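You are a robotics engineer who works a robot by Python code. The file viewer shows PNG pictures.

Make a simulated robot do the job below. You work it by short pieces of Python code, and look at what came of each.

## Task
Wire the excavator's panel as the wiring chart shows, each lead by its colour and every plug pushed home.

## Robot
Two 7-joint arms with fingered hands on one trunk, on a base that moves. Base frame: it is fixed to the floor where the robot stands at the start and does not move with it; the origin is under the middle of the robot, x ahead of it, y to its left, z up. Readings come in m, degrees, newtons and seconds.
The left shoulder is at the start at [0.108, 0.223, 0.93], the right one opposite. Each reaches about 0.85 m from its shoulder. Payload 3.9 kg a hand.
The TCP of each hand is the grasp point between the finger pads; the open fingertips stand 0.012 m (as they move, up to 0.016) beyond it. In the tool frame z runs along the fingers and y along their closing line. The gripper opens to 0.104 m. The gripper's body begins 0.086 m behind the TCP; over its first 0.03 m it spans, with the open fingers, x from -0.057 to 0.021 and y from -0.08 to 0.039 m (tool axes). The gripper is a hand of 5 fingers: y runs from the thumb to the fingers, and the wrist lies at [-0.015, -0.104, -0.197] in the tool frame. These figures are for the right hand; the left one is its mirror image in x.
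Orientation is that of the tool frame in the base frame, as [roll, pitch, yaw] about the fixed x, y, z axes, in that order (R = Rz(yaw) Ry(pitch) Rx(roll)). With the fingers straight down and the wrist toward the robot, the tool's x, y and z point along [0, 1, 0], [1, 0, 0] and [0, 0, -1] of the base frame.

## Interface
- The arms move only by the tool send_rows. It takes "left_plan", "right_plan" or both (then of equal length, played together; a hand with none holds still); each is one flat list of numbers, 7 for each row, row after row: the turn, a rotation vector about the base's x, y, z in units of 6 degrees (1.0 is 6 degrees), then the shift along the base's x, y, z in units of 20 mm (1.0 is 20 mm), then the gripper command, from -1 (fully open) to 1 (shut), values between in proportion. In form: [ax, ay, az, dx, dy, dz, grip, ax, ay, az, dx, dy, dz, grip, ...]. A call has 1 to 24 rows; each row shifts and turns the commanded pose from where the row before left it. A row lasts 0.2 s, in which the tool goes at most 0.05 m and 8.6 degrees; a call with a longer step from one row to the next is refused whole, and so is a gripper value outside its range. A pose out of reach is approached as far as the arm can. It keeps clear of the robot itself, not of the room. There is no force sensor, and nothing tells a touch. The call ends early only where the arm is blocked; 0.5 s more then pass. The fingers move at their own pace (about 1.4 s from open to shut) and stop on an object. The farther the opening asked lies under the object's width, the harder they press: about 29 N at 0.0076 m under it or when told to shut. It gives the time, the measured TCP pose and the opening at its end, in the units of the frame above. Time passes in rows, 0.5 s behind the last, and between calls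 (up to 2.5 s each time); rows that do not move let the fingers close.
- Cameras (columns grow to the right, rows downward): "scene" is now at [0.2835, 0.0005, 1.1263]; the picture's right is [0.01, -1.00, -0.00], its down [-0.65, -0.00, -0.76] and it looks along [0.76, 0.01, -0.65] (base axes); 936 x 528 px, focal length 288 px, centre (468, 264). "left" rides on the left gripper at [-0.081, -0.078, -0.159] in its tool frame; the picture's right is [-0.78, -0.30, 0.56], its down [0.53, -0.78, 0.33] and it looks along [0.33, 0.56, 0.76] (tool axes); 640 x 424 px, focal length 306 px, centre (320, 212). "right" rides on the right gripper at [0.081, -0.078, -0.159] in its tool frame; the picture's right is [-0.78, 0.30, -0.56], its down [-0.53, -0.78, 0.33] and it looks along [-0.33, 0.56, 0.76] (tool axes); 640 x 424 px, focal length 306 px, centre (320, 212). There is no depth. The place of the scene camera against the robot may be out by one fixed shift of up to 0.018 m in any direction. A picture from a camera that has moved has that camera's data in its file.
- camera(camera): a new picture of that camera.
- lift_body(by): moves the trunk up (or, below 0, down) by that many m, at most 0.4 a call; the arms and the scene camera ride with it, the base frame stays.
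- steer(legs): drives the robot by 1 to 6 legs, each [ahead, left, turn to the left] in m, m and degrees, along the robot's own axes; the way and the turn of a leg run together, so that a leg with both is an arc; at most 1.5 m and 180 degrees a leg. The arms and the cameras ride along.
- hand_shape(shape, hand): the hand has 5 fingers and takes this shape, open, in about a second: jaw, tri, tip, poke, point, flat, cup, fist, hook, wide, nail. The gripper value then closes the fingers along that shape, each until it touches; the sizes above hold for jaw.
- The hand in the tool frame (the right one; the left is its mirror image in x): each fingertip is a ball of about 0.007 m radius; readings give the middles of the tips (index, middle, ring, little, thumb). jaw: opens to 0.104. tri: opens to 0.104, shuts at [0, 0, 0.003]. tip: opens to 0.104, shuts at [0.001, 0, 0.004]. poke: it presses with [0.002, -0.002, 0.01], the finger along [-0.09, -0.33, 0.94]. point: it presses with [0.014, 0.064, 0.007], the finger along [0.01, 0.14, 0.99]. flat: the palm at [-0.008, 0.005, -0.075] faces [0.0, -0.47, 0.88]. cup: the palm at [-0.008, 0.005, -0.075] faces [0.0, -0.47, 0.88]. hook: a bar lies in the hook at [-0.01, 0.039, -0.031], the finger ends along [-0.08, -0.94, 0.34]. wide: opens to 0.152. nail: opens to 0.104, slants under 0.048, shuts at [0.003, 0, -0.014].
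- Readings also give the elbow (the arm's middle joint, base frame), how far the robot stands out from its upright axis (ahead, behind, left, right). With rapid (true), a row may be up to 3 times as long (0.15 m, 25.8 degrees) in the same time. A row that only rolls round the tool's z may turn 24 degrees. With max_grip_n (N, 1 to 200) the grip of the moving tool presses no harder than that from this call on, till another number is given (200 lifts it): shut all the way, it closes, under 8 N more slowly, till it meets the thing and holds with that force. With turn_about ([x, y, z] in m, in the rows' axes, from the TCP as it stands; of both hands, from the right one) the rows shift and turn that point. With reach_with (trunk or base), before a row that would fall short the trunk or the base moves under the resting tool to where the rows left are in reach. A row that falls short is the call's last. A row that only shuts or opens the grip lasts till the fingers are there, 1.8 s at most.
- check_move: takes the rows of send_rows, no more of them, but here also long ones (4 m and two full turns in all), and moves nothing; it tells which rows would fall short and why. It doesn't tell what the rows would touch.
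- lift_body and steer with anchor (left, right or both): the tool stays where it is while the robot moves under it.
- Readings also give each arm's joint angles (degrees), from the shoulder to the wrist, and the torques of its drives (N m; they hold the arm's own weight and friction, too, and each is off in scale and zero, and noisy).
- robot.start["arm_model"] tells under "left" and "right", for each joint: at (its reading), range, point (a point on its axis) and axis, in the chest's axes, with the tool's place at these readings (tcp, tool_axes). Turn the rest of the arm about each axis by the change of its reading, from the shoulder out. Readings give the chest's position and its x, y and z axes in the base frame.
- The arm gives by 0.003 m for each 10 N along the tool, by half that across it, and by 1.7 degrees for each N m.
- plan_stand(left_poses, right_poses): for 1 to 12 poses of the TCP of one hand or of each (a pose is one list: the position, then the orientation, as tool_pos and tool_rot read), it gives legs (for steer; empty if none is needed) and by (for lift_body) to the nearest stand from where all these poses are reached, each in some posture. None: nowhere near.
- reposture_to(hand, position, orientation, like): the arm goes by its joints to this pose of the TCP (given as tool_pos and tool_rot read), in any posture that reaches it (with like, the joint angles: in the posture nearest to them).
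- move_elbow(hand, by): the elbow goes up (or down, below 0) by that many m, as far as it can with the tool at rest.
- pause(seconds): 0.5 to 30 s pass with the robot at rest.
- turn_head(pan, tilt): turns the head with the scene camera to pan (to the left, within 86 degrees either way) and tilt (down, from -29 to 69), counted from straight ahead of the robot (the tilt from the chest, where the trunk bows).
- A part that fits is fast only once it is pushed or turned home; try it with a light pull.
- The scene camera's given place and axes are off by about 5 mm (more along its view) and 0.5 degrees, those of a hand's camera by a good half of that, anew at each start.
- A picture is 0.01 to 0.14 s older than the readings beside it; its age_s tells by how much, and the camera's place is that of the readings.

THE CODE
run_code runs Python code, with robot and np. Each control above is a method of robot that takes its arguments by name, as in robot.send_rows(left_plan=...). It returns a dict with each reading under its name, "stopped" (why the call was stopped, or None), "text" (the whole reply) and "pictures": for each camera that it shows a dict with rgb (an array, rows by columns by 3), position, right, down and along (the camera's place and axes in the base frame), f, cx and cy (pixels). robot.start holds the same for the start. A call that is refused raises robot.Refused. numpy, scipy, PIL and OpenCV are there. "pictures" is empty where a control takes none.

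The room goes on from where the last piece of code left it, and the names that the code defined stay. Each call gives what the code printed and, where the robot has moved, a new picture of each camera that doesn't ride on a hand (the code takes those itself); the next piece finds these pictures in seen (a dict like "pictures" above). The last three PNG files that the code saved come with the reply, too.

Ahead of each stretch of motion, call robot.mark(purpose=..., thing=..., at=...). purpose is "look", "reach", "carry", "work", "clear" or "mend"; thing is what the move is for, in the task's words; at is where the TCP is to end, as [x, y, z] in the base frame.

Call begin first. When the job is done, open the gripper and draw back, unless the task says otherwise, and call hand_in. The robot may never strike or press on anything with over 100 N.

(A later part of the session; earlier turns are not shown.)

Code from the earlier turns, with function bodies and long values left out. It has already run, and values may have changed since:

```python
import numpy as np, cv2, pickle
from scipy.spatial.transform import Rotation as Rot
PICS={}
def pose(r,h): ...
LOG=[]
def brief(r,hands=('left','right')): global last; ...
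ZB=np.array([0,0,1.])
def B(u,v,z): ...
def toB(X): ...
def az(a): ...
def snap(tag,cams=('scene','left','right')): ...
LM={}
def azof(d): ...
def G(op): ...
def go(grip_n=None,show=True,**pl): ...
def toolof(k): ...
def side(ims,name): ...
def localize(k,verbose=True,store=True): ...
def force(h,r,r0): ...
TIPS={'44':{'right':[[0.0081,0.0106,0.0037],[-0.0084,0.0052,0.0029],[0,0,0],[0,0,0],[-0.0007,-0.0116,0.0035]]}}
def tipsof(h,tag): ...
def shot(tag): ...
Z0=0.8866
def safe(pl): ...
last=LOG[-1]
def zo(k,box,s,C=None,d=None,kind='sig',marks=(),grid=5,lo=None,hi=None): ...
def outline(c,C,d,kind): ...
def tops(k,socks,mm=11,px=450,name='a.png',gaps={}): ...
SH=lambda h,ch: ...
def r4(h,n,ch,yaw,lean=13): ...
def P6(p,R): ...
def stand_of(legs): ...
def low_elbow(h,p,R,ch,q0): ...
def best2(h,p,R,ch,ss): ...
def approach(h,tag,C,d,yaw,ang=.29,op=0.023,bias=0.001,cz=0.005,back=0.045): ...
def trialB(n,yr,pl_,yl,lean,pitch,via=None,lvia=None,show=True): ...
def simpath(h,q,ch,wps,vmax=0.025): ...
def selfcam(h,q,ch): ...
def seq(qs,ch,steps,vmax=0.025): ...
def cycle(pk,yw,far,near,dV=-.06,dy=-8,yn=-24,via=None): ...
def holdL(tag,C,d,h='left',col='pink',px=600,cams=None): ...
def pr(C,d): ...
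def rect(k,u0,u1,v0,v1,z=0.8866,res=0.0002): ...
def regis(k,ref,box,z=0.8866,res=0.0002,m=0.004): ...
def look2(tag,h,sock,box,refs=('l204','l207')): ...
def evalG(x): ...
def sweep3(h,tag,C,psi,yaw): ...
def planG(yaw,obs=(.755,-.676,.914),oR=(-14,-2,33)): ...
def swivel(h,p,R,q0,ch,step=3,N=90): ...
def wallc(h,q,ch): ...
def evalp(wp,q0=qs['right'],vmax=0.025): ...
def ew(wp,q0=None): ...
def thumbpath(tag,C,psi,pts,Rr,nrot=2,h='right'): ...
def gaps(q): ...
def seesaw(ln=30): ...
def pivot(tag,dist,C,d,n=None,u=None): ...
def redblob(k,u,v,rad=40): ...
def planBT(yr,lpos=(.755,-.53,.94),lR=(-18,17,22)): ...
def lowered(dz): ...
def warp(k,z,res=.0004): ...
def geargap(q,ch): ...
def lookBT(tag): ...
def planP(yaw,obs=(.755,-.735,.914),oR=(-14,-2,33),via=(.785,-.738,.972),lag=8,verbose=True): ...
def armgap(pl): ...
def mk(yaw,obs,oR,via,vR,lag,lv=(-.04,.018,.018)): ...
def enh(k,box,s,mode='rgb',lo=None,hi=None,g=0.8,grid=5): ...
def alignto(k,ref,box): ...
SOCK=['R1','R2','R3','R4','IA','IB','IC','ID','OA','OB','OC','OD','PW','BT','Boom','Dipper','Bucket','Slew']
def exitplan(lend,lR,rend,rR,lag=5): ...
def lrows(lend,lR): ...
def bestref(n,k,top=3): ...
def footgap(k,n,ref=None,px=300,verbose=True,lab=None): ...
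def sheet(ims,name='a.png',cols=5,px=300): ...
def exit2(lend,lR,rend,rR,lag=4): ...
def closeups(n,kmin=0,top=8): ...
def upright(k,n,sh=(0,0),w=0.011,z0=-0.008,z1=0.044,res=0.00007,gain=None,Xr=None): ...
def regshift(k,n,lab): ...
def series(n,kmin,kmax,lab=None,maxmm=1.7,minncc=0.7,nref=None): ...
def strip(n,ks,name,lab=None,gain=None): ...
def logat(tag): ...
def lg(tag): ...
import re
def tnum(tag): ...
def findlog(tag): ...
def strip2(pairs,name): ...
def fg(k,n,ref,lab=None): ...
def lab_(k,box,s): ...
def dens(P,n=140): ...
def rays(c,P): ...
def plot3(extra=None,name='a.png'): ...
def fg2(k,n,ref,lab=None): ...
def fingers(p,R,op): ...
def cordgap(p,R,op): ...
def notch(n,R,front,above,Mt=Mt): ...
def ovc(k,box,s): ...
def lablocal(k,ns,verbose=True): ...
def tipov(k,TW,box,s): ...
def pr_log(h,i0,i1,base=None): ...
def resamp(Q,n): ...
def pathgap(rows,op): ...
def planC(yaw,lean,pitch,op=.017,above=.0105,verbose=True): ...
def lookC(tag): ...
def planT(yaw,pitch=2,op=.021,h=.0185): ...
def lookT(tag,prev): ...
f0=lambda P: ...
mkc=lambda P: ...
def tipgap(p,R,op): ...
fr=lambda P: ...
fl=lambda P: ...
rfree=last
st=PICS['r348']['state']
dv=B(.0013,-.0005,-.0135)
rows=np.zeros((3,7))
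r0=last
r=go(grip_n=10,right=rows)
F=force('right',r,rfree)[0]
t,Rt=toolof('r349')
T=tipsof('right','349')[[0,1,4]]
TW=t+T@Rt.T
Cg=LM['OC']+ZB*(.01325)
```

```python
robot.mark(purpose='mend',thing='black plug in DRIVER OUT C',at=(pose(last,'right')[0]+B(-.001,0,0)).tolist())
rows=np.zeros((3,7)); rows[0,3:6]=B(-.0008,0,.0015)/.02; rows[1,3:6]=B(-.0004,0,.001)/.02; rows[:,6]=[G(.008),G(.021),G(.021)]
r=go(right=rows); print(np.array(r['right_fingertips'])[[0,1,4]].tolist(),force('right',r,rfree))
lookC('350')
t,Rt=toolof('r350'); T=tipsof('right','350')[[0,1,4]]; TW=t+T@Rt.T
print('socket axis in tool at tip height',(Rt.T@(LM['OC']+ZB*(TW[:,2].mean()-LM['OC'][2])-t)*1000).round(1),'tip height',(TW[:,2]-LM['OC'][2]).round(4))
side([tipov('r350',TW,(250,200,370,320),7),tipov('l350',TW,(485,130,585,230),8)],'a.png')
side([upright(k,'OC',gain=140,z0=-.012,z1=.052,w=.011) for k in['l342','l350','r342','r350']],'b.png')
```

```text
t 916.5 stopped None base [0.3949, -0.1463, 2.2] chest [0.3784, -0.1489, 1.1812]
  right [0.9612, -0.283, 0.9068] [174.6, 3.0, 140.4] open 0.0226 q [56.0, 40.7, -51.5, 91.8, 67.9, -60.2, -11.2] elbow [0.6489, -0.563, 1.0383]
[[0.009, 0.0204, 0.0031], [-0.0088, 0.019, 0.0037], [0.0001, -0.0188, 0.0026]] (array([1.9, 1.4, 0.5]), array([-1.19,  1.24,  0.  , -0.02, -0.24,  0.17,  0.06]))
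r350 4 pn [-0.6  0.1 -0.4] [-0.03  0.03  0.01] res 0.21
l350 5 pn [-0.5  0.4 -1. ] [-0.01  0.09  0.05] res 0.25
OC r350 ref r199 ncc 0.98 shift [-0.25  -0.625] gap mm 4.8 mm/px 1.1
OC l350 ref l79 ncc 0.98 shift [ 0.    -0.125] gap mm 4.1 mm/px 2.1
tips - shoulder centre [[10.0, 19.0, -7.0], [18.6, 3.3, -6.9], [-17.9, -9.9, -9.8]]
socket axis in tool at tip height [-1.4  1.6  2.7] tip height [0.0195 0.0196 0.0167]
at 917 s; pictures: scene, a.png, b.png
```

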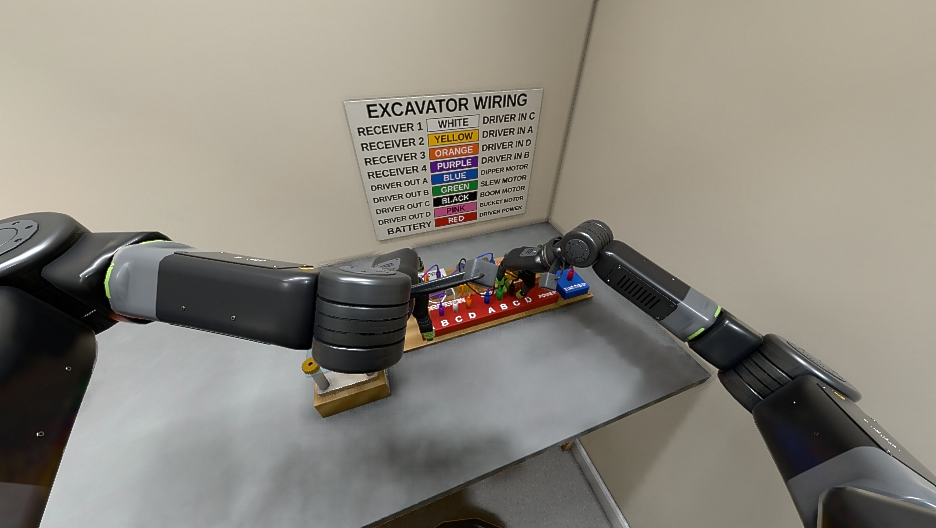

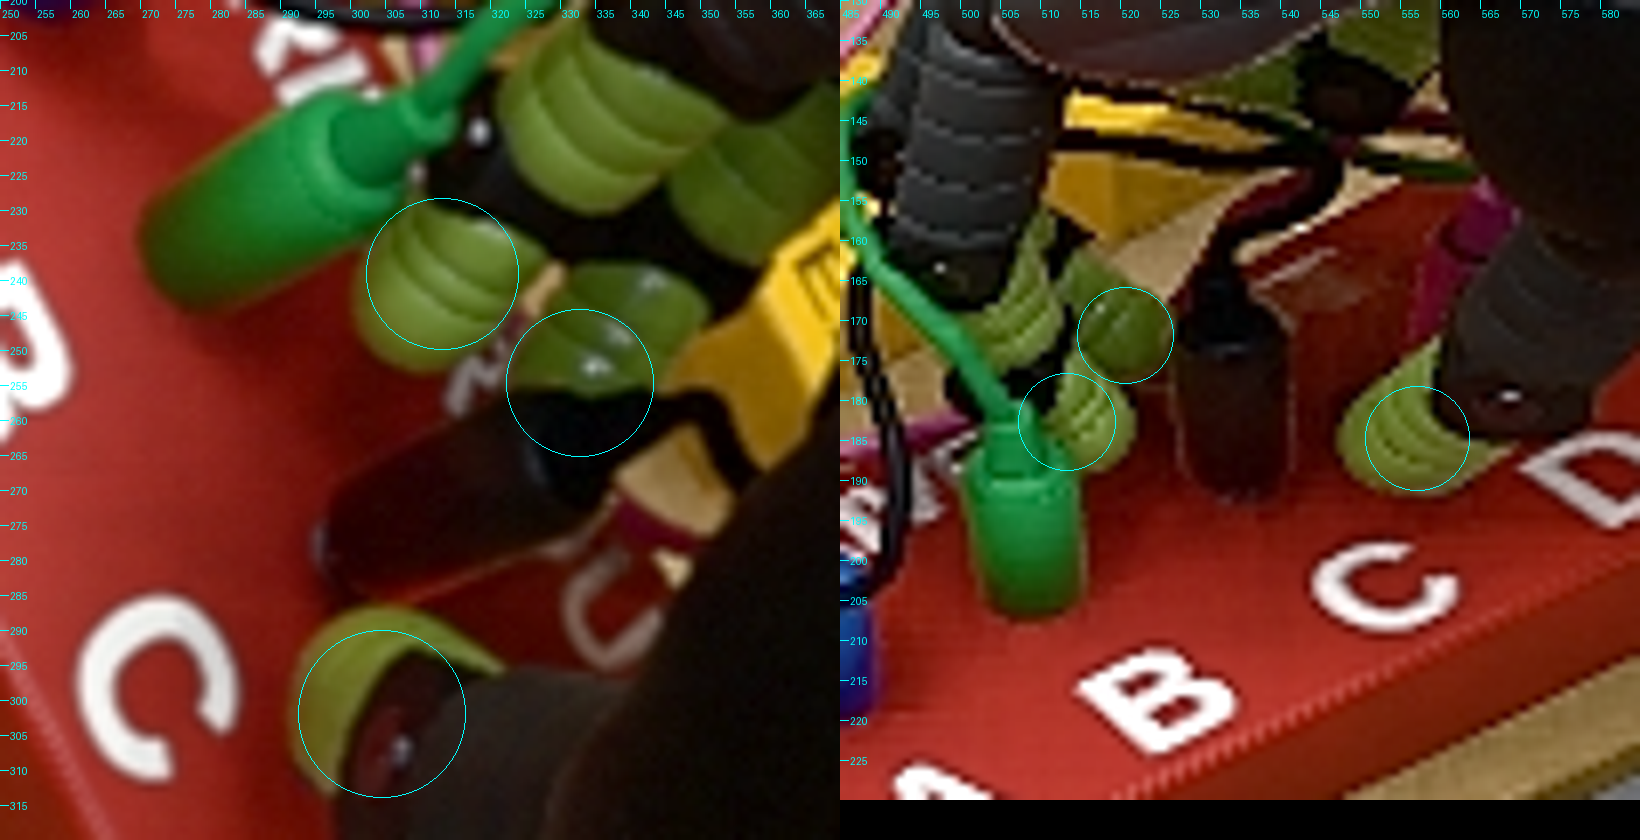

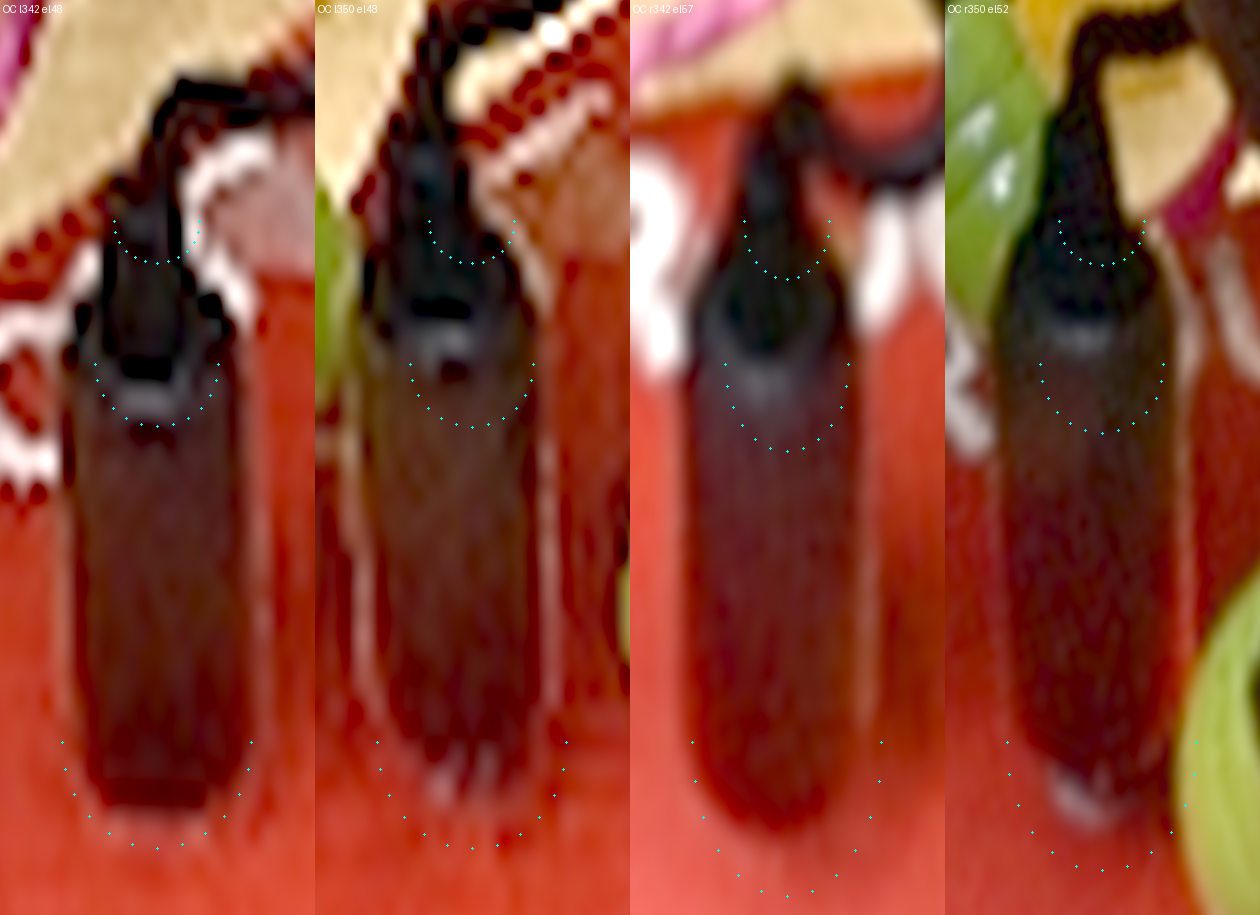

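```python
for h in ('left','right'):
    prev=None
    for L_ in LOG:
        if L_['t']<470: prev=L_; continue
        p=np.array(L_[h+'_tool_pos']); b=toB(p)
        ds={n:np.linalg.norm((p-LM[n])[:2]) for n in SOCK}; n=min(ds,key=ds.get)
        if ds[n]<0.012 and b[2]<0.935 and prev is not None and (L_[h+'_tool_pos']!=prev[h+'_tool_pos'] or L_[h+'_opening']!=prev[h+'_opening']):
            T=np.array(L_[h+'_fingertips'])[[0,1,4]]*1000; R_=Rot.from_euler('xyz',L_[h+'_tool_rot'],degrees=True).as_matrix()
            F=force(h,L_,prev)[0]
            print(h[0],L_['t'],n,'z %.1f'%((b[2]-Z0)*1000),'op %.1f'%(L_[h+'_opening']*1000),T.round(0).astype(int).tolist(),'dF',F.round().astype(int).tolist(),'zt',toB(R_[:,2]).round(2)[:2].tolist(),'yaw',round(azof(R_[:,1])))
        prev=L_
```

```text
12, 10, 6], [10, -2, 1], [2, -8, 3]] dF [1, -2, -16] zt [0.01, -0.18] yaw -25
l 541.2 OC z 33.5 op 24.5 [[-8, 18, 3], [9, 21, 4], [0, -19, 4]] dF [0, 3, -1] zt [0.02, -0.18] yaw -25
l 542.7 OC z 37.7 op 0.3 [[-9, 2, 4], [9, 4, 3], [0, -10, 2]] dF [2, -1, 4] zt [0.02, -0.18] yaw -25
l 544.1 OC z 37.4 op 0.3 [[-9, 2, 4], [9, 3, 3], [0, -10, 2]] dF [2, 4, 22] zt [0.03, -0.19] yaw -25
l 613.5 OD z 35.7 op 7.5 [[-8, 5, 2], [8, 11, 4], [-2, -10, 2]] dF [-3, 4, 0] zt [0.05, -0.42] yaw -28
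l 615.3 OD z 21.6 op 7.8 [[-8, 5, 2], [8, 11, 4], [-2, -10, 2]] dF [-2, 3, 5] zt [0.09, -0.44] yaw -28
l 616.4 OD z 20.7 op 7.8 [[-8, 5, 2], [8, 11, 4], [-3, -9, 3]] dF [2, -4, -2] zt [0.09, -0.44] yaw -28
l 617.5 OD z 14.5 op 7.9 [[-7, 5, 1], [9, 11, 4], [-4, -8, 2]] dF [1, 1, 7] zt [0.09, -0.44] yaw -28
l 618.9 OD z 37.8 op 21.3 [[-10, 18, 3], [10, 18, 4], [0, -19, 3]] dF [-3, 0, -13] zt [-0.03, -0.31] yaw -26
l 621.0 OD z 41.5 op 0.0 [[-9, 5, 4], [8, 6, 5], [1, -10, 4]] dF [3, 1, 4] zt [-0.02, -0.31] yaw -26
l 622.8 OD z 32.6 op 0.7 [[-10, 6, 4], [8, 8, 5], [0, -6, 2]] dF [-1, 2, 16] zt [-0.02, -0.32] yaw -26
l 623.6 OD z 33.0 op 0.8 [[-9, 6, 4], [10, 9, 5], [0, -6, 2]] dF [0, -1, 5] zt [-0.02, -0.32] yaw -26
l 625.2 OD z 35.0 op 0.0 [[-9, 6, 4], [9, 8, 5], [0, -7, 2]] dF [-2, -1, -24] zt [-0.03, -0.31] yaw -26
l 700.9 OB z 38.7 op 3.1 [[-9, 16, 5], [9, 4, 2], [1, -7, 3]] dF [-2, 0, -2] zt [-0.1, -0.35] yaw -26
l 702.3 OB z 27.5 op 3.1 [[-9, 16, 5], [9, 4, 1], [1, -7, 3]] dF [-1, 1, 4] zt [-0.17, -0.34] yaw -26
l 703.7 OB z 12.7 op 2.2 [[-9, 11, 3], [9, 3, 1], [2, -5, 2]] dF [0, 2, 6] zt [-0.17, -0.34] yaw -26
l 705.2 OB z 37.3 op 22.9 [[-8, 18, 5], [9, 20, 5], [0, -18, 4]] dF [1, -5, -12] zt [-0.18, -0.34] yaw -26
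l 707.6 OB z 32.0 op 0.2 [[-8, 2, 4], [7, 10, 4], [-2, -9, 3]] dF [-1, 6, 18] zt [-0.17, -0.35] yaw -26
l 708.9 OB z 36.0 op 0.2 [[-8, 2, 4], [9, 10, 5], [0, -7, 4]] dF [3, -8, -22] zt [-0.17, -0.34] yaw -26
l 710.1 OB z 35.1 op 0.2 [[-8, -1, 3], [8, 11, 5], [0, -7, 4]] dF [-2, 6, 3] zt [-0.17, -0.34] yaw -26
l 767.8 PW z 35.1 op 6.6 [[-9, 11, 4], [9, 10, 4], [0, -10, 3]] dF [1, -2, -5] zt [-0.13, -0.28] yaw -34
l 769.3 PW z 27.8 op 6.6 [[-9, 11, 4], [9, 10, 4], [0, -10, 2]] dF [-2, 4, 5] zt [-0.06, -0.24] yaw -34
l 770.7 PW z 17.2 op 8.1 [[-9, 11, 4], [10, 10, 4], [-1, -9, 2]] dF [0, 1, 10] zt [-0.06, -0.25] yaw -34
l 772.6 PW z 37.5 op 22.6 [[-9, 17, 4], [8, 18, 5], [0, -19, 3]] dF [1, -3, -14] zt [-0.07, -0.24] yaw -34
l 775.0 PW z 32.7 op 0.3 [[-10, 4, 4], [9, 7, 5], [-1, -8, 3]] dF [2, 3, 20] zt [-0.05, -0.25] yaw -34
l 776.4 PW z 35.5 op 0.3 [[-8, 3, 4], [9, 7, 5], [1, -9, 3]] dF [-1, -3, -22] zt [-0.06, -0.23] yaw -34
r 497.7 Boom z 35.0 op 4.7 [[9, 5, 2], [-9, 11, 5], [0, -10, 2]] dF [14, 0, -13] zt [0.08, 0.2] yaw 0
r 502.9 Boom z 27.2 op 4.9 [[9, 5, 2], [-9, 11, 5], [0, -10, 2]] dF [-4, -1, 5] zt [0.01, 0.09] yaw 0
r 508.3 Boom z 14.4 op 5.1 [[10, 3, 4], [-10, 12, 5], [1, -9, 2]] dF [3, 1, 9] zt [0.03, 0.09] yaw 0
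r 509.5 Boom z 15.9 op 4.6 [[9, 4, 4], [-9, 12, 5], [1, -9, 2]] dF [1, 1, -16] zt [0.01, 0.09] yaw 0
r 510.7 Boom z 36.9 op 21.9 [[8, 17, 4], [-9, 18, 4], [0, -18, 3]] dF [-3, -2, 2] zt [0.01, 0.09] yaw 0
r 512.4 Boom z 37.4 op 0.6 [[9, 3, 4], [-8, 8, 4], [0, -9, 3]] dF [1, 0, 0] zt [0.01, 0.09] yaw 0
r 513.8 Boom z 34.2 op 0.1 [[9, 1, 3], [-9, 8, 3], [0, -8, 3]] dF [1, -1, 20] zt [0.03, 0.09] yaw 0
r 600.7 Bucket z 37.9 op 4.0 [[8, 5, 3], [-8, 14, 5], [2, -6, 2]] dF [13, -4, -13] zt [0.14, 0.16] yaw -10
r 604.2 Bucket z 31.7 op 3.9 [[8, 5, 3], [-8, 14, 5], [2, -7, 2]] dF [0, 1, 0] zt [0.23, 0.05] yaw -9
r 605.6 Bucket z 26.6 op 4.1 [[8, 5, 3], [-8, 14, 5], [2, -8, 2]] dF [-4, 0, 4] zt [0.23, 0.05] yaw -9
r 607.1 Bucket z 16.2 op 4.6 [[8, 4, 3], [-10, 13, 4], [2, -6, 3]] dF [-3, 0, 11] zt [0.24, 0.05] yaw -9
r 608.1 Bucket z 17.8 op 3.9 [[8, 4, 3], [-9, 14, 5], [2, -8, 2]] dF [8, 0, -17] zt [0.23, 0.05] yaw -9
r 609.4 Bucket z 37.4 op 21.3 [[8, 18, 4], [-9, 18, 4], [0, -19, 3]] dF [-2, 0, 2] zt [0.23, 0.05] yaw -9
r 691.4 Slew z 36.8 op 5.1 [[10, 11, 4], [-9, 8, 5], [0, -10, 3]] dF [12, -4, -14] zt [0.14, 0.33] yaw -12
r 692.4 Slew z 30.8 op 5.1 [[10, 11, 4], [-9, 8, 5], [0, -10, 3]] dF [-2, 0, 0] zt [0.04, 0.23] yaw -12
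r 693.3 Slew z 25.6 op 5.4 [[10, 11, 4], [-9, 9, 4], [0, -10, 3]] dF [1, -1, 3] zt [0.04, 0.23] yaw -12
r 694.1 Slew z 23.3 op 5.5 [[8, 12, 4], [-9, 9, 4], [0, -10, 3]] dF [2, -1, 2] zt [0.04, 0.23] yaw -12
r 695.4 Slew z 12.6 op 6.0 [[8, 12, 4], [-9, 9, 4], [0, -10, 3]] dF [-6, 0, 9] zt [0.05, 0.23] yaw -12
r 696.3 Slew z 14.3 op 4.3 [[8, 12, 4], [-9, 10, 4], [0, -10, 3]] dF [6, -1, -17] zt [0.03, 0.23] yaw -12
r 697.5 Slew z 35.7 op 19.8 [[9, 18, 4], [-9, 19, 4], [0, -19, 4]] dF [-3, 4, 3] zt [0.03, 0.23] yaw -12
r 748.1 BT z 47.8 op 8.4 [[9, 11, 4], [-8, 8, 4], [0, -11, 2]] dF [-1, 5, -6] zt [0.2, 0.27] yaw -20
r 750.0 BT z 48.3 op 8.4 [[9, 11, 4], [-8, 8, 4], [0, -11, 2]] dF [-1, 1, 1] zt [0.2, 0.27] yaw -20
r 753.8 BT z 32.8 op 6.8 [[9, 11, 4], [-9, 8, 4], [-1, -11, 3]] dF [0, 0, 0] zt [0.18, 0.21] yaw -20
r 754.8 BT z 27.5 op 6.7 [[9, 11, 4], [-9, 8, 4], [-1, -11, 3]] dF [-3, 0, 4] zt [0.18, 0.21] yaw -20
r 756.5 BT z 14.6 op 3.8 [[11, 11, 4], [-8, 7, 4], [0, -10, 3]] dF [-1, -2, 10] zt [0.19, 0.21] yaw -20
r 757.8 BT z 36.1 op 22.4 [[9, 18, 4], [-9, 18, 4], [0, -19, 3]] dF [4, 1, -15] zt [0.18, 0.21] yaw -20
r 760.2 BT z 31.0 op 0.9 [[8, 2, 3], [-9, 10, 4], [1, -8, 3]] dF [-7, 2, 19] zt [0.19, 0.21] yaw -20
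r 762.3 BT z 36.5 op 0.2 [[9, 2, 4], [-10, 10, 4], [1, -8, 2]] dF [7, -2, -20] zt [0.18, 0.21] yaw -20
r 805.5 OC z 40.6 op 16.4 [[10, 15, 3], [-9, 15, 4], [0, -16, 3]] dF [-8, 1, -4] zt [0.17, 0.03] yaw 33
r 810.6 OC z 34.1 op 0.0 [[10, 3, 4], [-10, -1, 2], [-1, -3, 2]] dF [-6, -1, 10] zt [0.18, 0.03] yaw 33
r 812.9 OC z 36.3 op 0.0 [[9, 7, 4], [-9, 1, 4], [-1, -10, 3]] dF [7, 1, -8] zt [0.17, 0.03] yaw 33
r 816.2 OC z 36.1 op 0.0 [[10, 3, 4], [-9, -1, 4], [0, -4, 2]] dF [-3, 0, 0] zt [0.17, 0.03] yaw 33
r 818.5 OC z 33.8 op 0.0 [[9, 1, 3], [-10, -2, 2], [-2, -3, 2]] dF [-1, -1, 12] zt [0.18, 0.03] yaw 33
r 824.2 OC z 20.0 op 21.1 [[8, 18, 4], [-9, 18, 3], [0, -18, 2]] dF [-2, -1, -12] zt [0.04, 0.02] yaw 31
r 827.0 OC z 21.7 op 2.3 [[10, 6, 4], [-10, 10, 4], [0, -11, 4]] dF [1, 2, -2] zt [0.05, 0.02] yaw 31
r 830.6 OC z 22.0 op 1.8 [[10, 5, 4], [-9, 9, 5], [0, -11, 4]] dF [1, 0, -8] zt [0.04, 0.02] yaw 31
r 833.3 OC z 17.9 op 0.2 [[7, -2, 2], [-9, 1, 0], [-1, -2, 0]] dF [-10, -3, 29] zt [0.06, 0.03] yaw 31
r 857.6 OC z 24.2 op 21.8 [[0, 18, 4], [-9, -5, -46], [1, -19, 3]] dF [-6, -3, -1] zt [0.03, 0.02] yaw 32
r 861.0 OC z 17.5 op 8.8 [[1, 9, 2], [-8, -2, -58], [0, -13, 2]] dF [-6, -2, 12] zt [0.03, 0.02] yaw 32
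r 863.0 OC z 16.2 op 8.4 [[1, 8, 2], [-9, -3, -59], [-1, -13, 4]] dF [0, 0, 7] zt [0.04, 0.02] yaw 32
r 866.4 OC z 8.3 op 3.8 [[4, 2, 2], [-9, -3, -59], [-6, 1, -2]] dF [17, 1, -13] zt [0.04, 0.02] yaw 32
r 869.7 OC z 17.0 op 25.5 [[0, 21, 4], [-10, -4, -47], [0, -20, 3]] dF [-11, 1, -8] zt [0.03, 0.02] yaw 32
r 874.5 OC z 20.3 op 26.4 [[-1, 26, 5], [-8, -4, -46], [-1, -20, 3]] dF [-2, -1, 3] zt [0.03, 0.02] yaw 32
r 879.0 OC z 48.3 op 22.8 [[1, 18, 3], [-9, -4, -47], [-1, -20, 3]] dF [2, 2, -3] zt [0.1, 0.06] yaw 32
r 894.3 OC z 25.0 op 21.2 [[9, 18, 4], [-9, 17, 4], [0, -18, 2]] dF [1, -1, -2] zt [0.04, 0.03] yaw 33
r 897.5 OC z 23.1 op 2.6 [[9, 7, 5], [-9, 9, 5], [0, -12, 4]] dF [-1, 1, 2] zt [0.04, 0.03] yaw 33
r 900.4 OC z 35.0 op 0.4 [[8, 2, 3], [-9, 9, 5], [1, -10, 4]] dF [2, -1, 0] zt [0.04, 0.03] yaw 33
r 902.9 OC z 38.7 op 0.0 [[9, 2, 2], [-8, 11, 5], [2, -9, 3]] dF [-3, -1, -1] zt [0.04, 0.03] yaw 33
r 907.4 OC z 32.5 op 0.0 [[8, 1, 3], [-9, 11, 6], [2, -9, 3]] dF [0, 0, 4] zt [0.11, 0.01] yaw 33
r 913.3 OC z 32.3 op 0.0 [[7, 0, 3], [-10, 9, 6], [2, -7, 3]] dF [1, 0, -1] zt [0.11, 0.01] yaw 33
r 914.7 OC z 23.4 op 0.0 [[8, -2, 3], [-9, 9, 7], [2, -6, 2]] dF [0, 0, 4] zt [0.11, 0.01] yaw 33
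r 916.5 OC z 20.2 op 22.6 [[9, 20, 3], [-9, 19, 4], [0, -19, 3]] dF [1, 1, -7] zt [0.11, 0.01] yaw 33
at 917 s; pictures: none, as the robot has not moved
```

```python
boot=LM['OC']+B(.0019,.0011,.0046+.0265+.008)
tg=boot-Rt@np.array([0,.0023,.004]); dv=tg-t; print((toB(dv)*1000).round(1))
robot.mark(purpose='mend',thing='black plug in DRIVER OUT C',at=(pose(last,'right')[0]+dv).tolist())
rows=np.zeros((6,7)); rows[:3,3:6]=np.outer([.3,.45,.25],dv/.02); rows[:,6]=[G(.021),G(.021),G(.016),G(.009),G(.003),G(.003)]
pl=dict(right=rows)
if safe(pl):
    r=go(grip_n=8,**pl); rfree=last; print(np.array(r['right_fingertips'])[[0,1,4]].tolist())
    lookC('351')
    t,Rt=toolof('r351'); T=tipsof('right','351')[[0,1,4]]; TW=t+T@Rt.T
    print('socket axis in tool at tip height',(Rt.T@(LM['OC']+ZB*(TW[:,2].mean()-LM['OC'][2])-t)*1000).round(1),'tip height',(TW[:,2]-LM['OC'][2]).round(4))
    side([tipov('r351',TW,(260,220,360,320),8),tipov('l351',TW,(495,125,575,205),10)],'a.png')
    side([upright(k,'OC',gain=140,z0=-.012,z1=.056,w=.011) for k in['l350','l351','r350','r351']],'b.png')
```

```text
[ 2.  -0.5 21.8]
safe
t 920.5 stopped None base [0.3949, -0.1463, 2.2] chest [0.3786, -0.149, 1.1812]
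  right [0.9629, -0.2832, 0.9271] [174.5, 3.0, 140.2] open 0.0031 q [58.0, 40.7, -50.8, 92.2, 68.8, -62.6, -10.4] elbow [0.652, -0.5619, 1.0471]
[[0.0084, 0.0094, 0.0034], [-0.0087, 0.0088, 0.0037], [0.0003, -0.0095, 0.0026]]
r351 4 pn [ 0.1 -0.3 -0.3] [-0.02 -0.   -0.05] res 0.08
l351 5 pn [-0.3  0.3 -1.2] [-0.01  0.09  0.07] res 0.15
OC r351 ref r199 ncc 0.98 shift [ 0.125 -0.375] gap mm 5.1 mm/px 1.3
OC l351 ref l79 ncc 0.99 shift [-0.125 -0.125] gap mm 3.0 mm/px 2.1
tips - shoulder centre [[2.9, 11.8, 12.7], [11.7, -2.9, 13.2], [-8.5, -5.3, 12.1]]
socket axis in tool at tip height [0.1 0.5 3. ] tip height [0.0392 0.0397 0.0386]
at 921 s; pictures: scene, a.png, b.png
```

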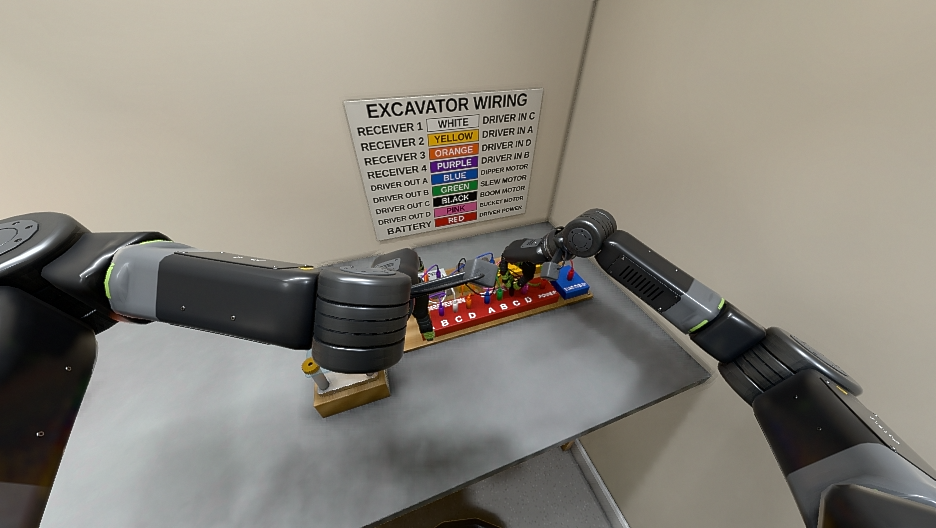

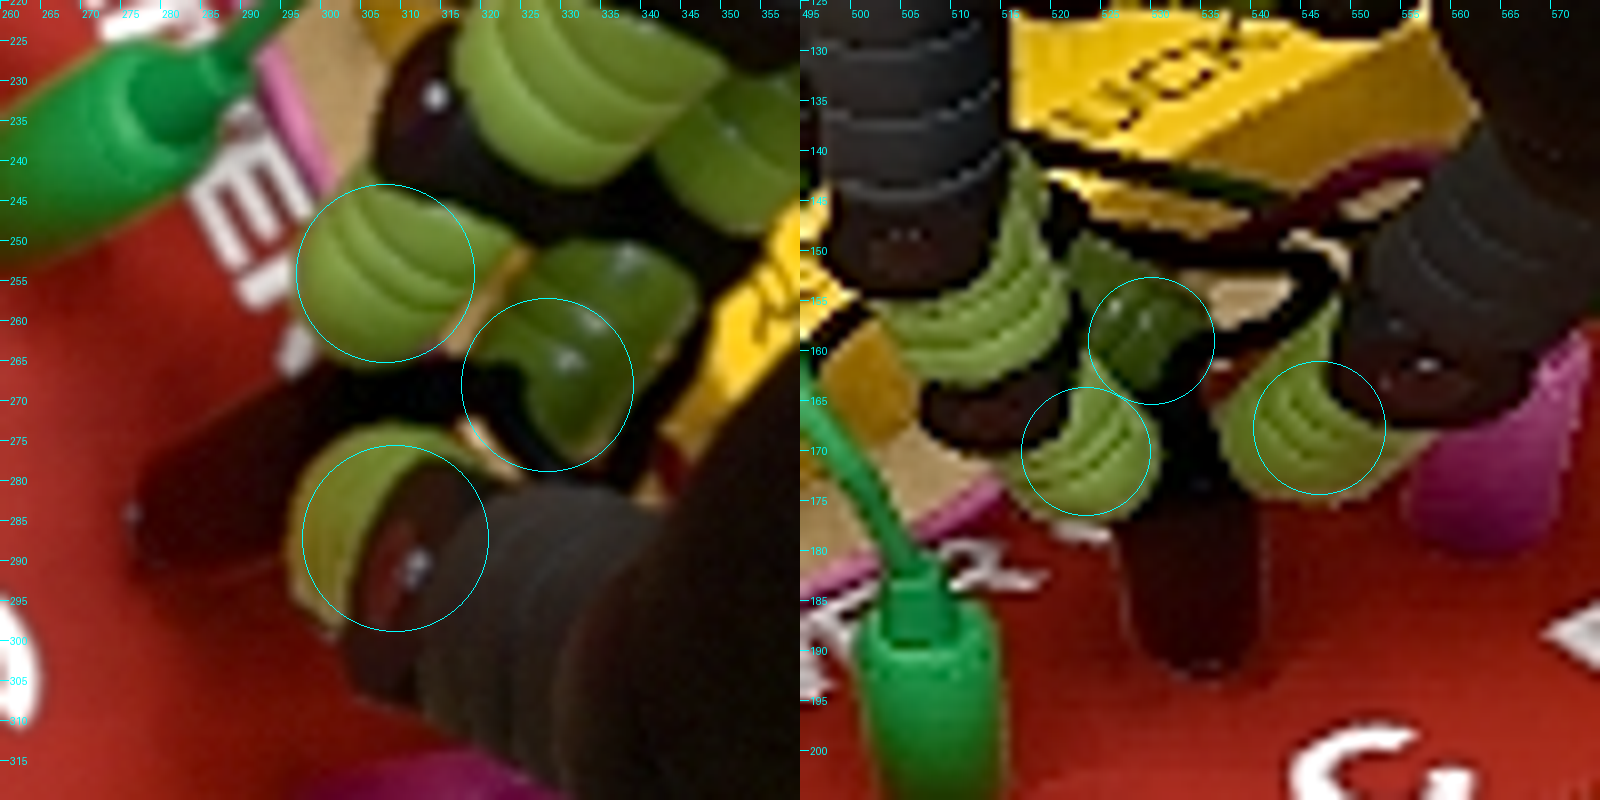

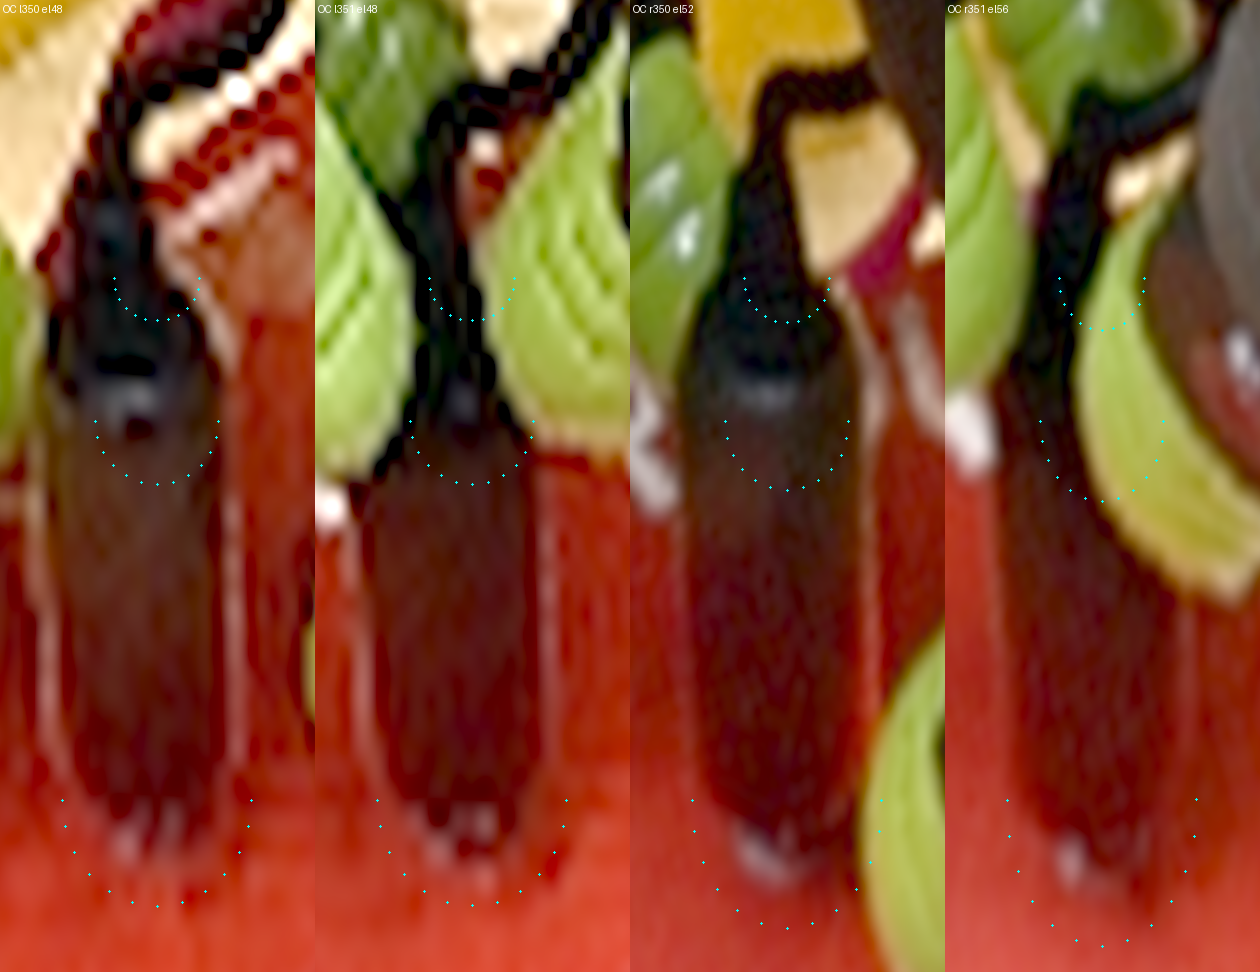

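```python
robot.mark(purpose='work',thing='black plug in DRIVER OUT C',at=(pose(last,'right')[0]-ZB*.009).tolist())
dv=-az(33)*.0006+ZB*(-.0125)
rows=np.zeros((3,7)); rows[:,3:6]=np.outer([.35,.35,.3],dv/.02); rows[:,6]=G(.003)
r0=last; r=go(grip_n=12,right=rows); F=force('right',r,rfree)[0]
print('moved',(toB(pose(r,'right')[0]-pose(r0,'right')[0])*1000).round(1),'F',F,np.array(r['right_fingertips'])[[0,1,4]].tolist())
def quick(tag,prev):
    global t,Rt,TW
    snap(tag,('left','right')); TIPS[tag]={hh:last[hh+'_fingertips'] for hh in('left','right')}
    for c in 'lr': localize(c+tag,verbose=False)
    lablocal('r'+tag,['ID','OA','OB','IC'],False); lablocal('l'+tag,['IA','IC','ID','OA','OB'],False)
    for c in 'rl': footgap(c+tag,'OC',lab=(-0.036,-0.014),ref={'r':'r199','l':'l79'}[c])
    t,Rt=toolof('r'+tag); T=tipsof('right',tag)[[0,1,4]]; TW=t+T@Rt.T
    print('socket axis in tool at tip height',(Rt.T@(LM['OC']+ZB*(TW[:,2].mean()-LM['OC'][2])-t)*1000).round(1),'tip height',(TW[:,2]-LM['OC'][2]).round(4))
    side([tipov('r'+tag,TW,(260,220,360,320),8),tipov('l'+tag,TW,(495,125,575,205),10)],'a.png')
    side([upright(k,'OC',gain=140,z0=-.012,z1=.056,w=.011) for k in['l'+prev,'l'+tag,'r'+prev,'r'+tag]],'b.png')
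quick('352','351')
```

```text
t 922.5 stopped None base [0.3949, -0.1463, 2.2] chest [0.3788, -0.1486, 1.1811]
  right [0.9641, -0.2828, 0.9207] [174.2, 3.2, 140.4] open 0.0027 q [57.1, 40.5, -50.9, 91.7, 68.4, -61.4, -11.1] elbow [0.6546, -0.5605, 1.0439]
moved [ 1.3  0.  -6.4] F [-0.4 -0.1  8. ] [[0.0091, 0.0104, 0.0051], [-0.0087, 0.0088, 0.0037], [0.0, -0.0112, 0.0042]]
r352 4 pn [-0.7 -0.3  0.2] [-0.01  0.03 -0.02] res 0.13
l352 5 pn [-0.4  0.2 -1.2] [-0.01  0.09  0.07] res 0.13
OC r352 ref r199 ncc 0.98 shift [-0.125 -0.5  ] gap mm 4.8 mm/px 1.2
OC l352 ref l79 ncc 0.99 shift [-0.125 -0.125] gap mm 3.9 mm/px 2.1
socket axis in tool at tip height [ 0.4 -0.8  4. ] tip height [0.029  0.0312 0.0283]
at 923 s; pictures: scene, a.png, b.png
```

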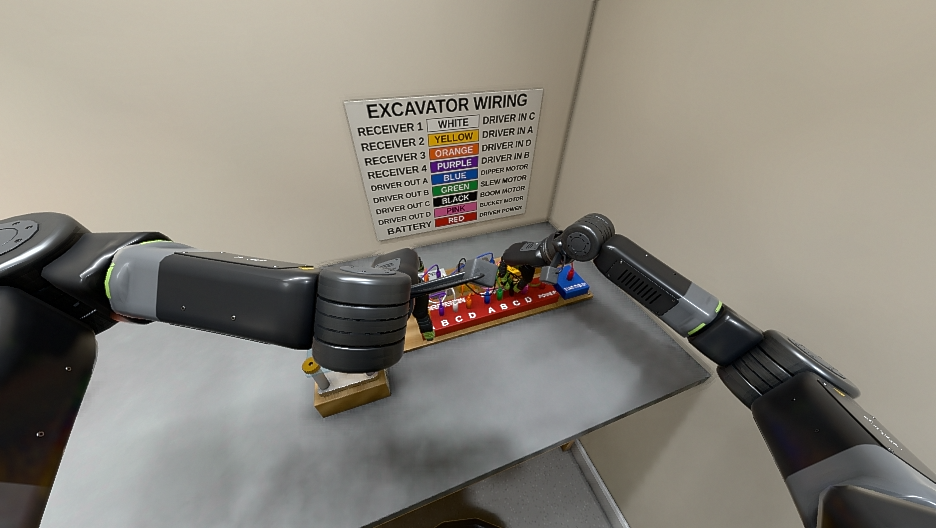

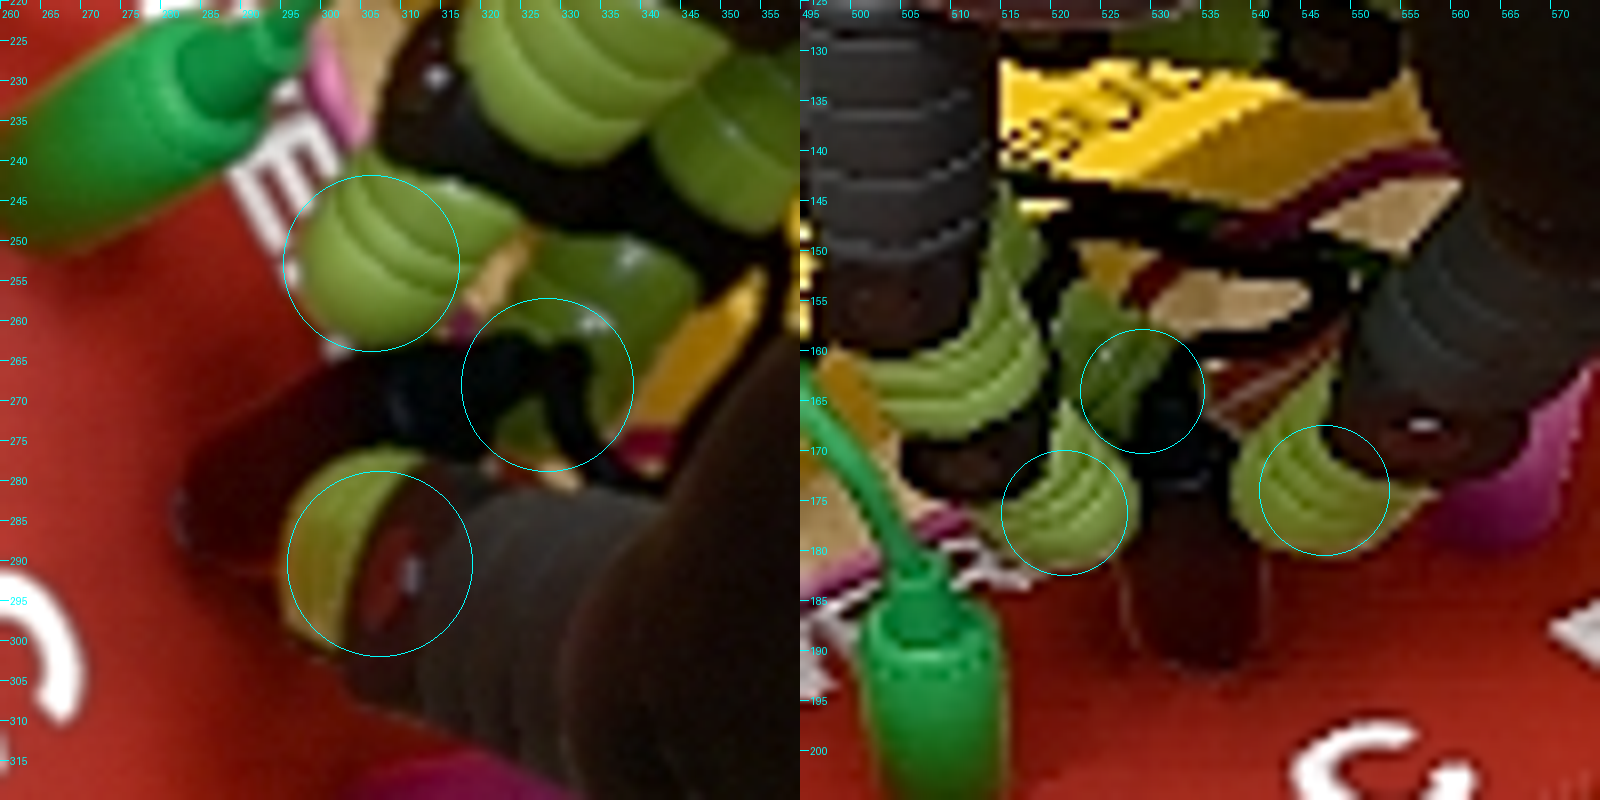

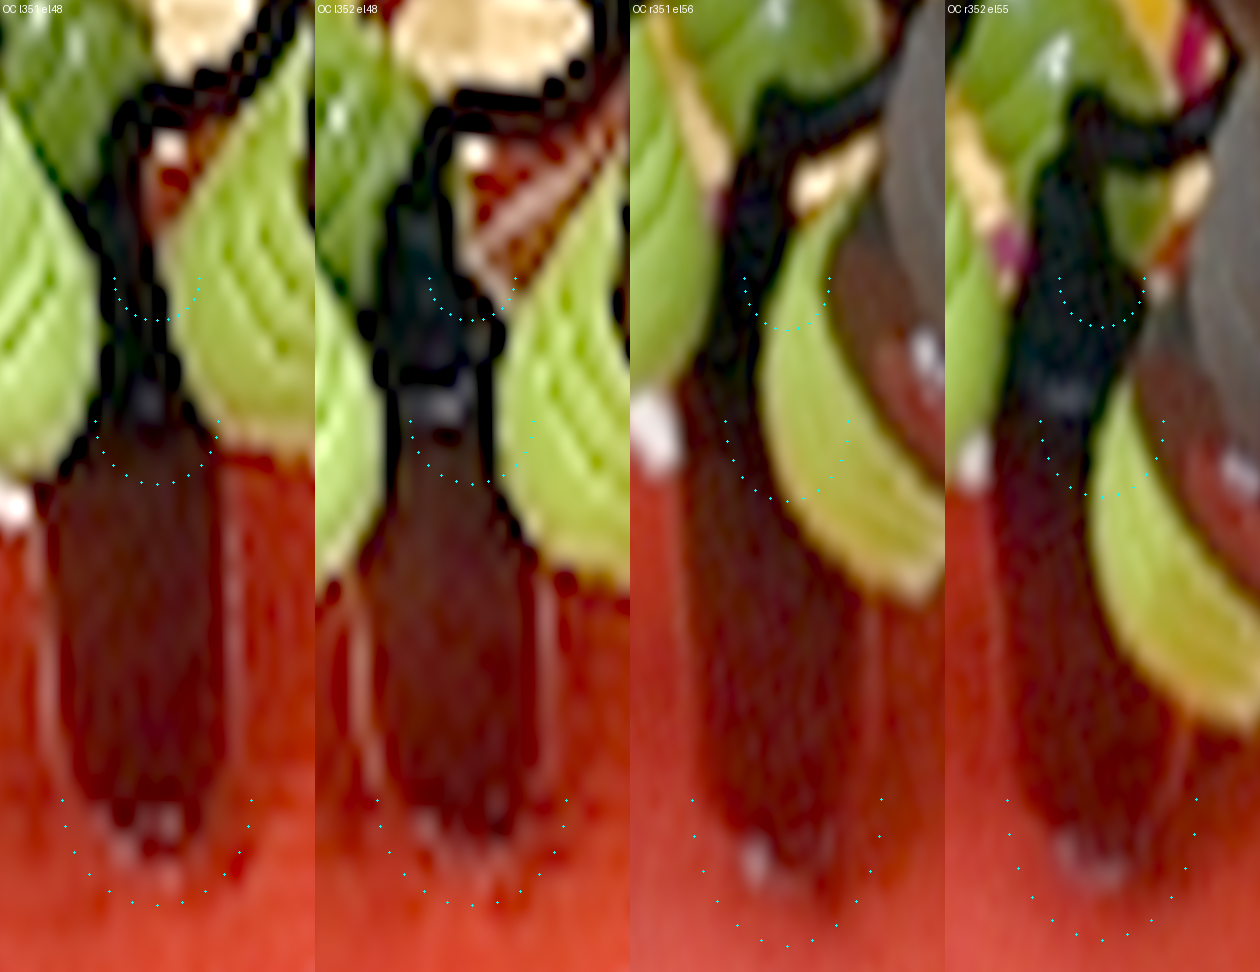

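```python
import linecache
ks=[k for k in linecache.cache if not k.endswith('.py')]
print(len(ks),ks[:3],ks[-3:])
out=[]
for k in ks:
    try: lines=linecache.cache[k][2]
    except Exception: continue
    s=''.join(lines)
    if 'to_boot(' in s or ('grip_n' in s and ('shift(' in s)):
        tags=re.findall(r"'([0-9]{2,3})'",s)
        out.append((k,tags[:2],[l.strip()[:230] for l in lines if 'grip_n' in l or 'to_boot(' in l or 'shift(' in l]))
for o in out[-34:]:
    print(o[0],o[1]); 
    for l in o[2]: print('    ',l)
```

```text
707 ['code0', 'code1', 'code2'] ['code704', 'code705', 'code706']
code210 ['100']
     r=shift('right',B(-0.0015,-0.0007,-0.0045),3,grip_n=13); print(force('right',r,rF))
code234 ['111']
     r=shift('left',B(-0.002,0,-0.024),7,grip_n=12)
code235 ['111', '112']
     def to_boot(h,tag,n,gap,defl,R=None,op=0.017,kind='sig',above=0.007):
     rows,tg=to_boot('left','111','IA',0.004,0.0058,R=Rv('left',-8,11))
     r=go(grip_n=8,left=np.array([[0,0,0,0,0,0,1.0]])); print(np.array(r['left_fingertips'])[[0,1,4]].tolist(),force('left',r,rF))
code250 ['121']
     r=go(grip_n=8,left=rows); print(np.array(r['left_fingertips'])[[0,1,4]].tolist(),force('left',r,rF))
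     r=shift('left',B(0,0,-0.016),5); print(force('left',r,rF))
code277 ['138']
     r=shift('right',B(-0.002,0.0005,-0.0245),7,grip_n=12)
code281 ['142']
     r=shift('left',B(-0.0018,-0.0005,-0.0245),7,grip_n=12)
code345 ['168']
     r=shift('right',B(-.002,0,-.0245),7,grip_n=12)
code351 ['172', '172']
     r=shift('left',B(-.0015,0,-.0225),7,grip_n=12)
code353 ['172', '173']
     rows,tg=to_boot('left','172','IC',0.0022,0.0075,R=Rh('left',-10,11,1))
code354 ['174', '174']
     r=go(grip_n=8,left=rows); print(np.array(r['left_fingertips'])[[0,1,4]].tolist()); rF=last
     r=shift('left',B(-.001,0,-.0175),6)
code359 ['177', '177']
     r=go(grip_n=12,left=np.array([np.r_[0,0,0,B(0.0012,0.0008,-0.001)/0.02,G(0.017)],[0,0,0,0,0,0,1.0]])); print(np.array(r['left_fingertips'])[[0,1,4]].tolist()); rF=last
     r=shift('left',B(0,0,-.012),4)
     r=shift('left',B(0,0,.012+.0035),4); print('vs free',force('left',r,rF)[0],(toB(pose(r,'left')[0]-pose(rF,'left')[0])*1000).round(1))
code392 ['192', '193']
     rows,tg=to_boot('right','192','Boom',0.0005,-0.002,kind='pow',op=0.02,above=0.007)
code393 ['194']
     r=go(grip_n=8,right=np.array([np.r_[0,0,0,B(0.0002,-0.0004,0.0005)/0.02,G(0.02)],[0,0,0,0,0,0,1.0]])); print(np.array(r['right_fingertips'])[[0,1,4]].tolist()); rF=last
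     r=shift('right',B(-.002,0,-.0165),5)
code415 ['202', '202']
     r=shift('left',B(0,.0008,-.0095),n=3,grip_n=12); print(force('left',r,rA))
code418 ['203', '204']
     rows,tg=to_boot('left','203','OC',0.0,-0.003,op=0.021,kind='pow')
code422 ['206', '206']
     r=shift('left',B(0,.0005,-.016),n=4,grip_n=9)
code471 ['230', '230']
     r=shift('right',B(0,0,.013),n=3); print(force('right',r,rA))
     rows,tg=to_boot('right','230','Bucket',0.0,-0.002,op=0.021,kind='pow',above=0.008)
code480 ['235', '236']
     rows,tg=to_boot('left','235','OD',0.0042,0.004,R=Rh('left',-26,17,7),op=0.021,kind='pow',above=0.008)
code481 ['237', '237']
     r=go(left=rows,grip_n=8); T=np.array(r['left_fingertips']); print(T.tolist()); rB=last
     r=shift('left',B(-.0005,0,-.019),n=5,grip_n=9)
code482 ['239', '239']
     r=shift('left',B(-.0008,.0028,-.0035),n=2,grip_n=10); print(force('left',r,rB))
code523 ['265']
     r=shift('right',ZB*0.0025,n=1)
     r=go(grip_n=9,left=np.array([[0,0,0,0,0,0,1.0]])); print(np.array(r['left_fingertips'])[[0,1,4]].tolist())
code535 ['269']
     r=shift('right',B(-.0007,.0006,-0.004),n=2,grip_n=12)
code536 ['270']
     r=shift('right',B(0,0.0005,-0.016),n=5,grip_n=12)
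code538 ['271', '272']
     rows,tgb=to_boot('right','271','Slew',0,-0.0035,op=.021,kind='pow',above=.008)
code542 ['275', '275']
     r=shift('left',B(0,0,-0.019),n=6,grip_n=12)
code543 ['275', '276']
     rows,tgb=to_boot('left','275','OB',0.001,0.005,op=.021,kind='pow',above=.008)
code580 ['288']
     r=go(grip_n=3.5,show=False,right=np.array([[0,0,0,0,0,0,1.0]])); rP=last
     r=shift('left',(uP if u is None else u)*dist,n=n or max(1,int(round(dist/.006))))
code600 ['300', '300']
     r=shift('right',B(0,0,-0.020),n=6,grip_n=12); print(force('right',r,r0)[0])
code601 ['300', '301']
     rows,tgb=to_boot('right','300','BT',0.0,0.008,op=.021,kind='pow',above=.008)
code619 ['307', '307']
     r=shift('left',dv,n=5,grip_n=12); print(force('left',r,r0))
code620 ['307']
     rows,tg=to_boot('left','307','PW',0.001,0.007,op=.021,kind='pow',above=.008)
code663 ['323', '324']
     r=go(grip_n=14,right=rows); print(force('right',r,r0),np.array(r['right_fingertips'])[[0,1,4]].tolist()); r1=r
     r=shift('right',ZB*.005,n=3); print('vs open',force('right',r,r0))
code664 ['325']
     r=shift('right',B(-.0032,-.0005,-.0225),n=6,grip_n=26); print('vs open',force('right',r,r0))
code706 []
     if 'to_boot(' in s or ('grip_n' in s and ('shift(' in s)):
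     out.append((k,tags[:2],[l.strip()[:230] for l in lines if 'grip_n' in l or 'to_boot(' in l or 'shift(' in l]))
at 923 s; pictures: none, as the robot has not moved
```

```python
robot.mark(purpose='mend',thing='black plug in DRIVER OUT C',at=(pose(last,'right')[0]+ZB*.006).tolist())
dv=az(33)*.0004+az(123)*.0004+ZB*.0112
rows=np.zeros((4,7)); rows[:3,3:6]=np.outer([.45,.4,.15],dv/.02); rows[:,6]=[G(.012),G(.012),G(.012),1]
r=go(grip_n=8,right=rows); rfree=last; print(np.array(r['right_fingertips'])[[0,1,4]].tolist(),toB(pose(r,'right')[0]).round(4))
quick('353','351')
```

```text
t 925.2 stopped None base [0.3949, -0.1463, 2.2] chest [0.3793, -0.1491, 1.1811]
  right [0.963, -0.2836, 0.9293] [174.5, 3.0, 140.3] open 0.0 q [57.9, 40.7, -50.7, 92.3, 68.8, -62.6, -10.5] elbow [0.6558, -0.5627, 1.0487]
[[0.0087, 0.0012, 0.0039], [-0.008, 0.0055, 0.0052], [-0.0002, -0.0052, 0.0037]] [ 0.8341 -0.5586  0.9293]
r353 4 pn [-0.4  0.4 -0.2] [ 0.03  0.03 -0.05] res 0.16
l353 5 pn [-0.5  0.3 -1. ] [-0.01  0.09  0.05] res 0.12
OC r353 ref r199 ncc 0.98 shift [-0.125 -0.5  ] gap mm 5.4 mm/px 1.3
OC l353 ref l79 ncc 0.99 shift [ 0.125 -0.125] gap mm 3.9 mm/px 2.1
socket axis in tool at tip height [0.3 0.9 4.3] tip height [0.0369 0.0368 0.0369]
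at 926 s; pictures: scene, a.png, b.png
```

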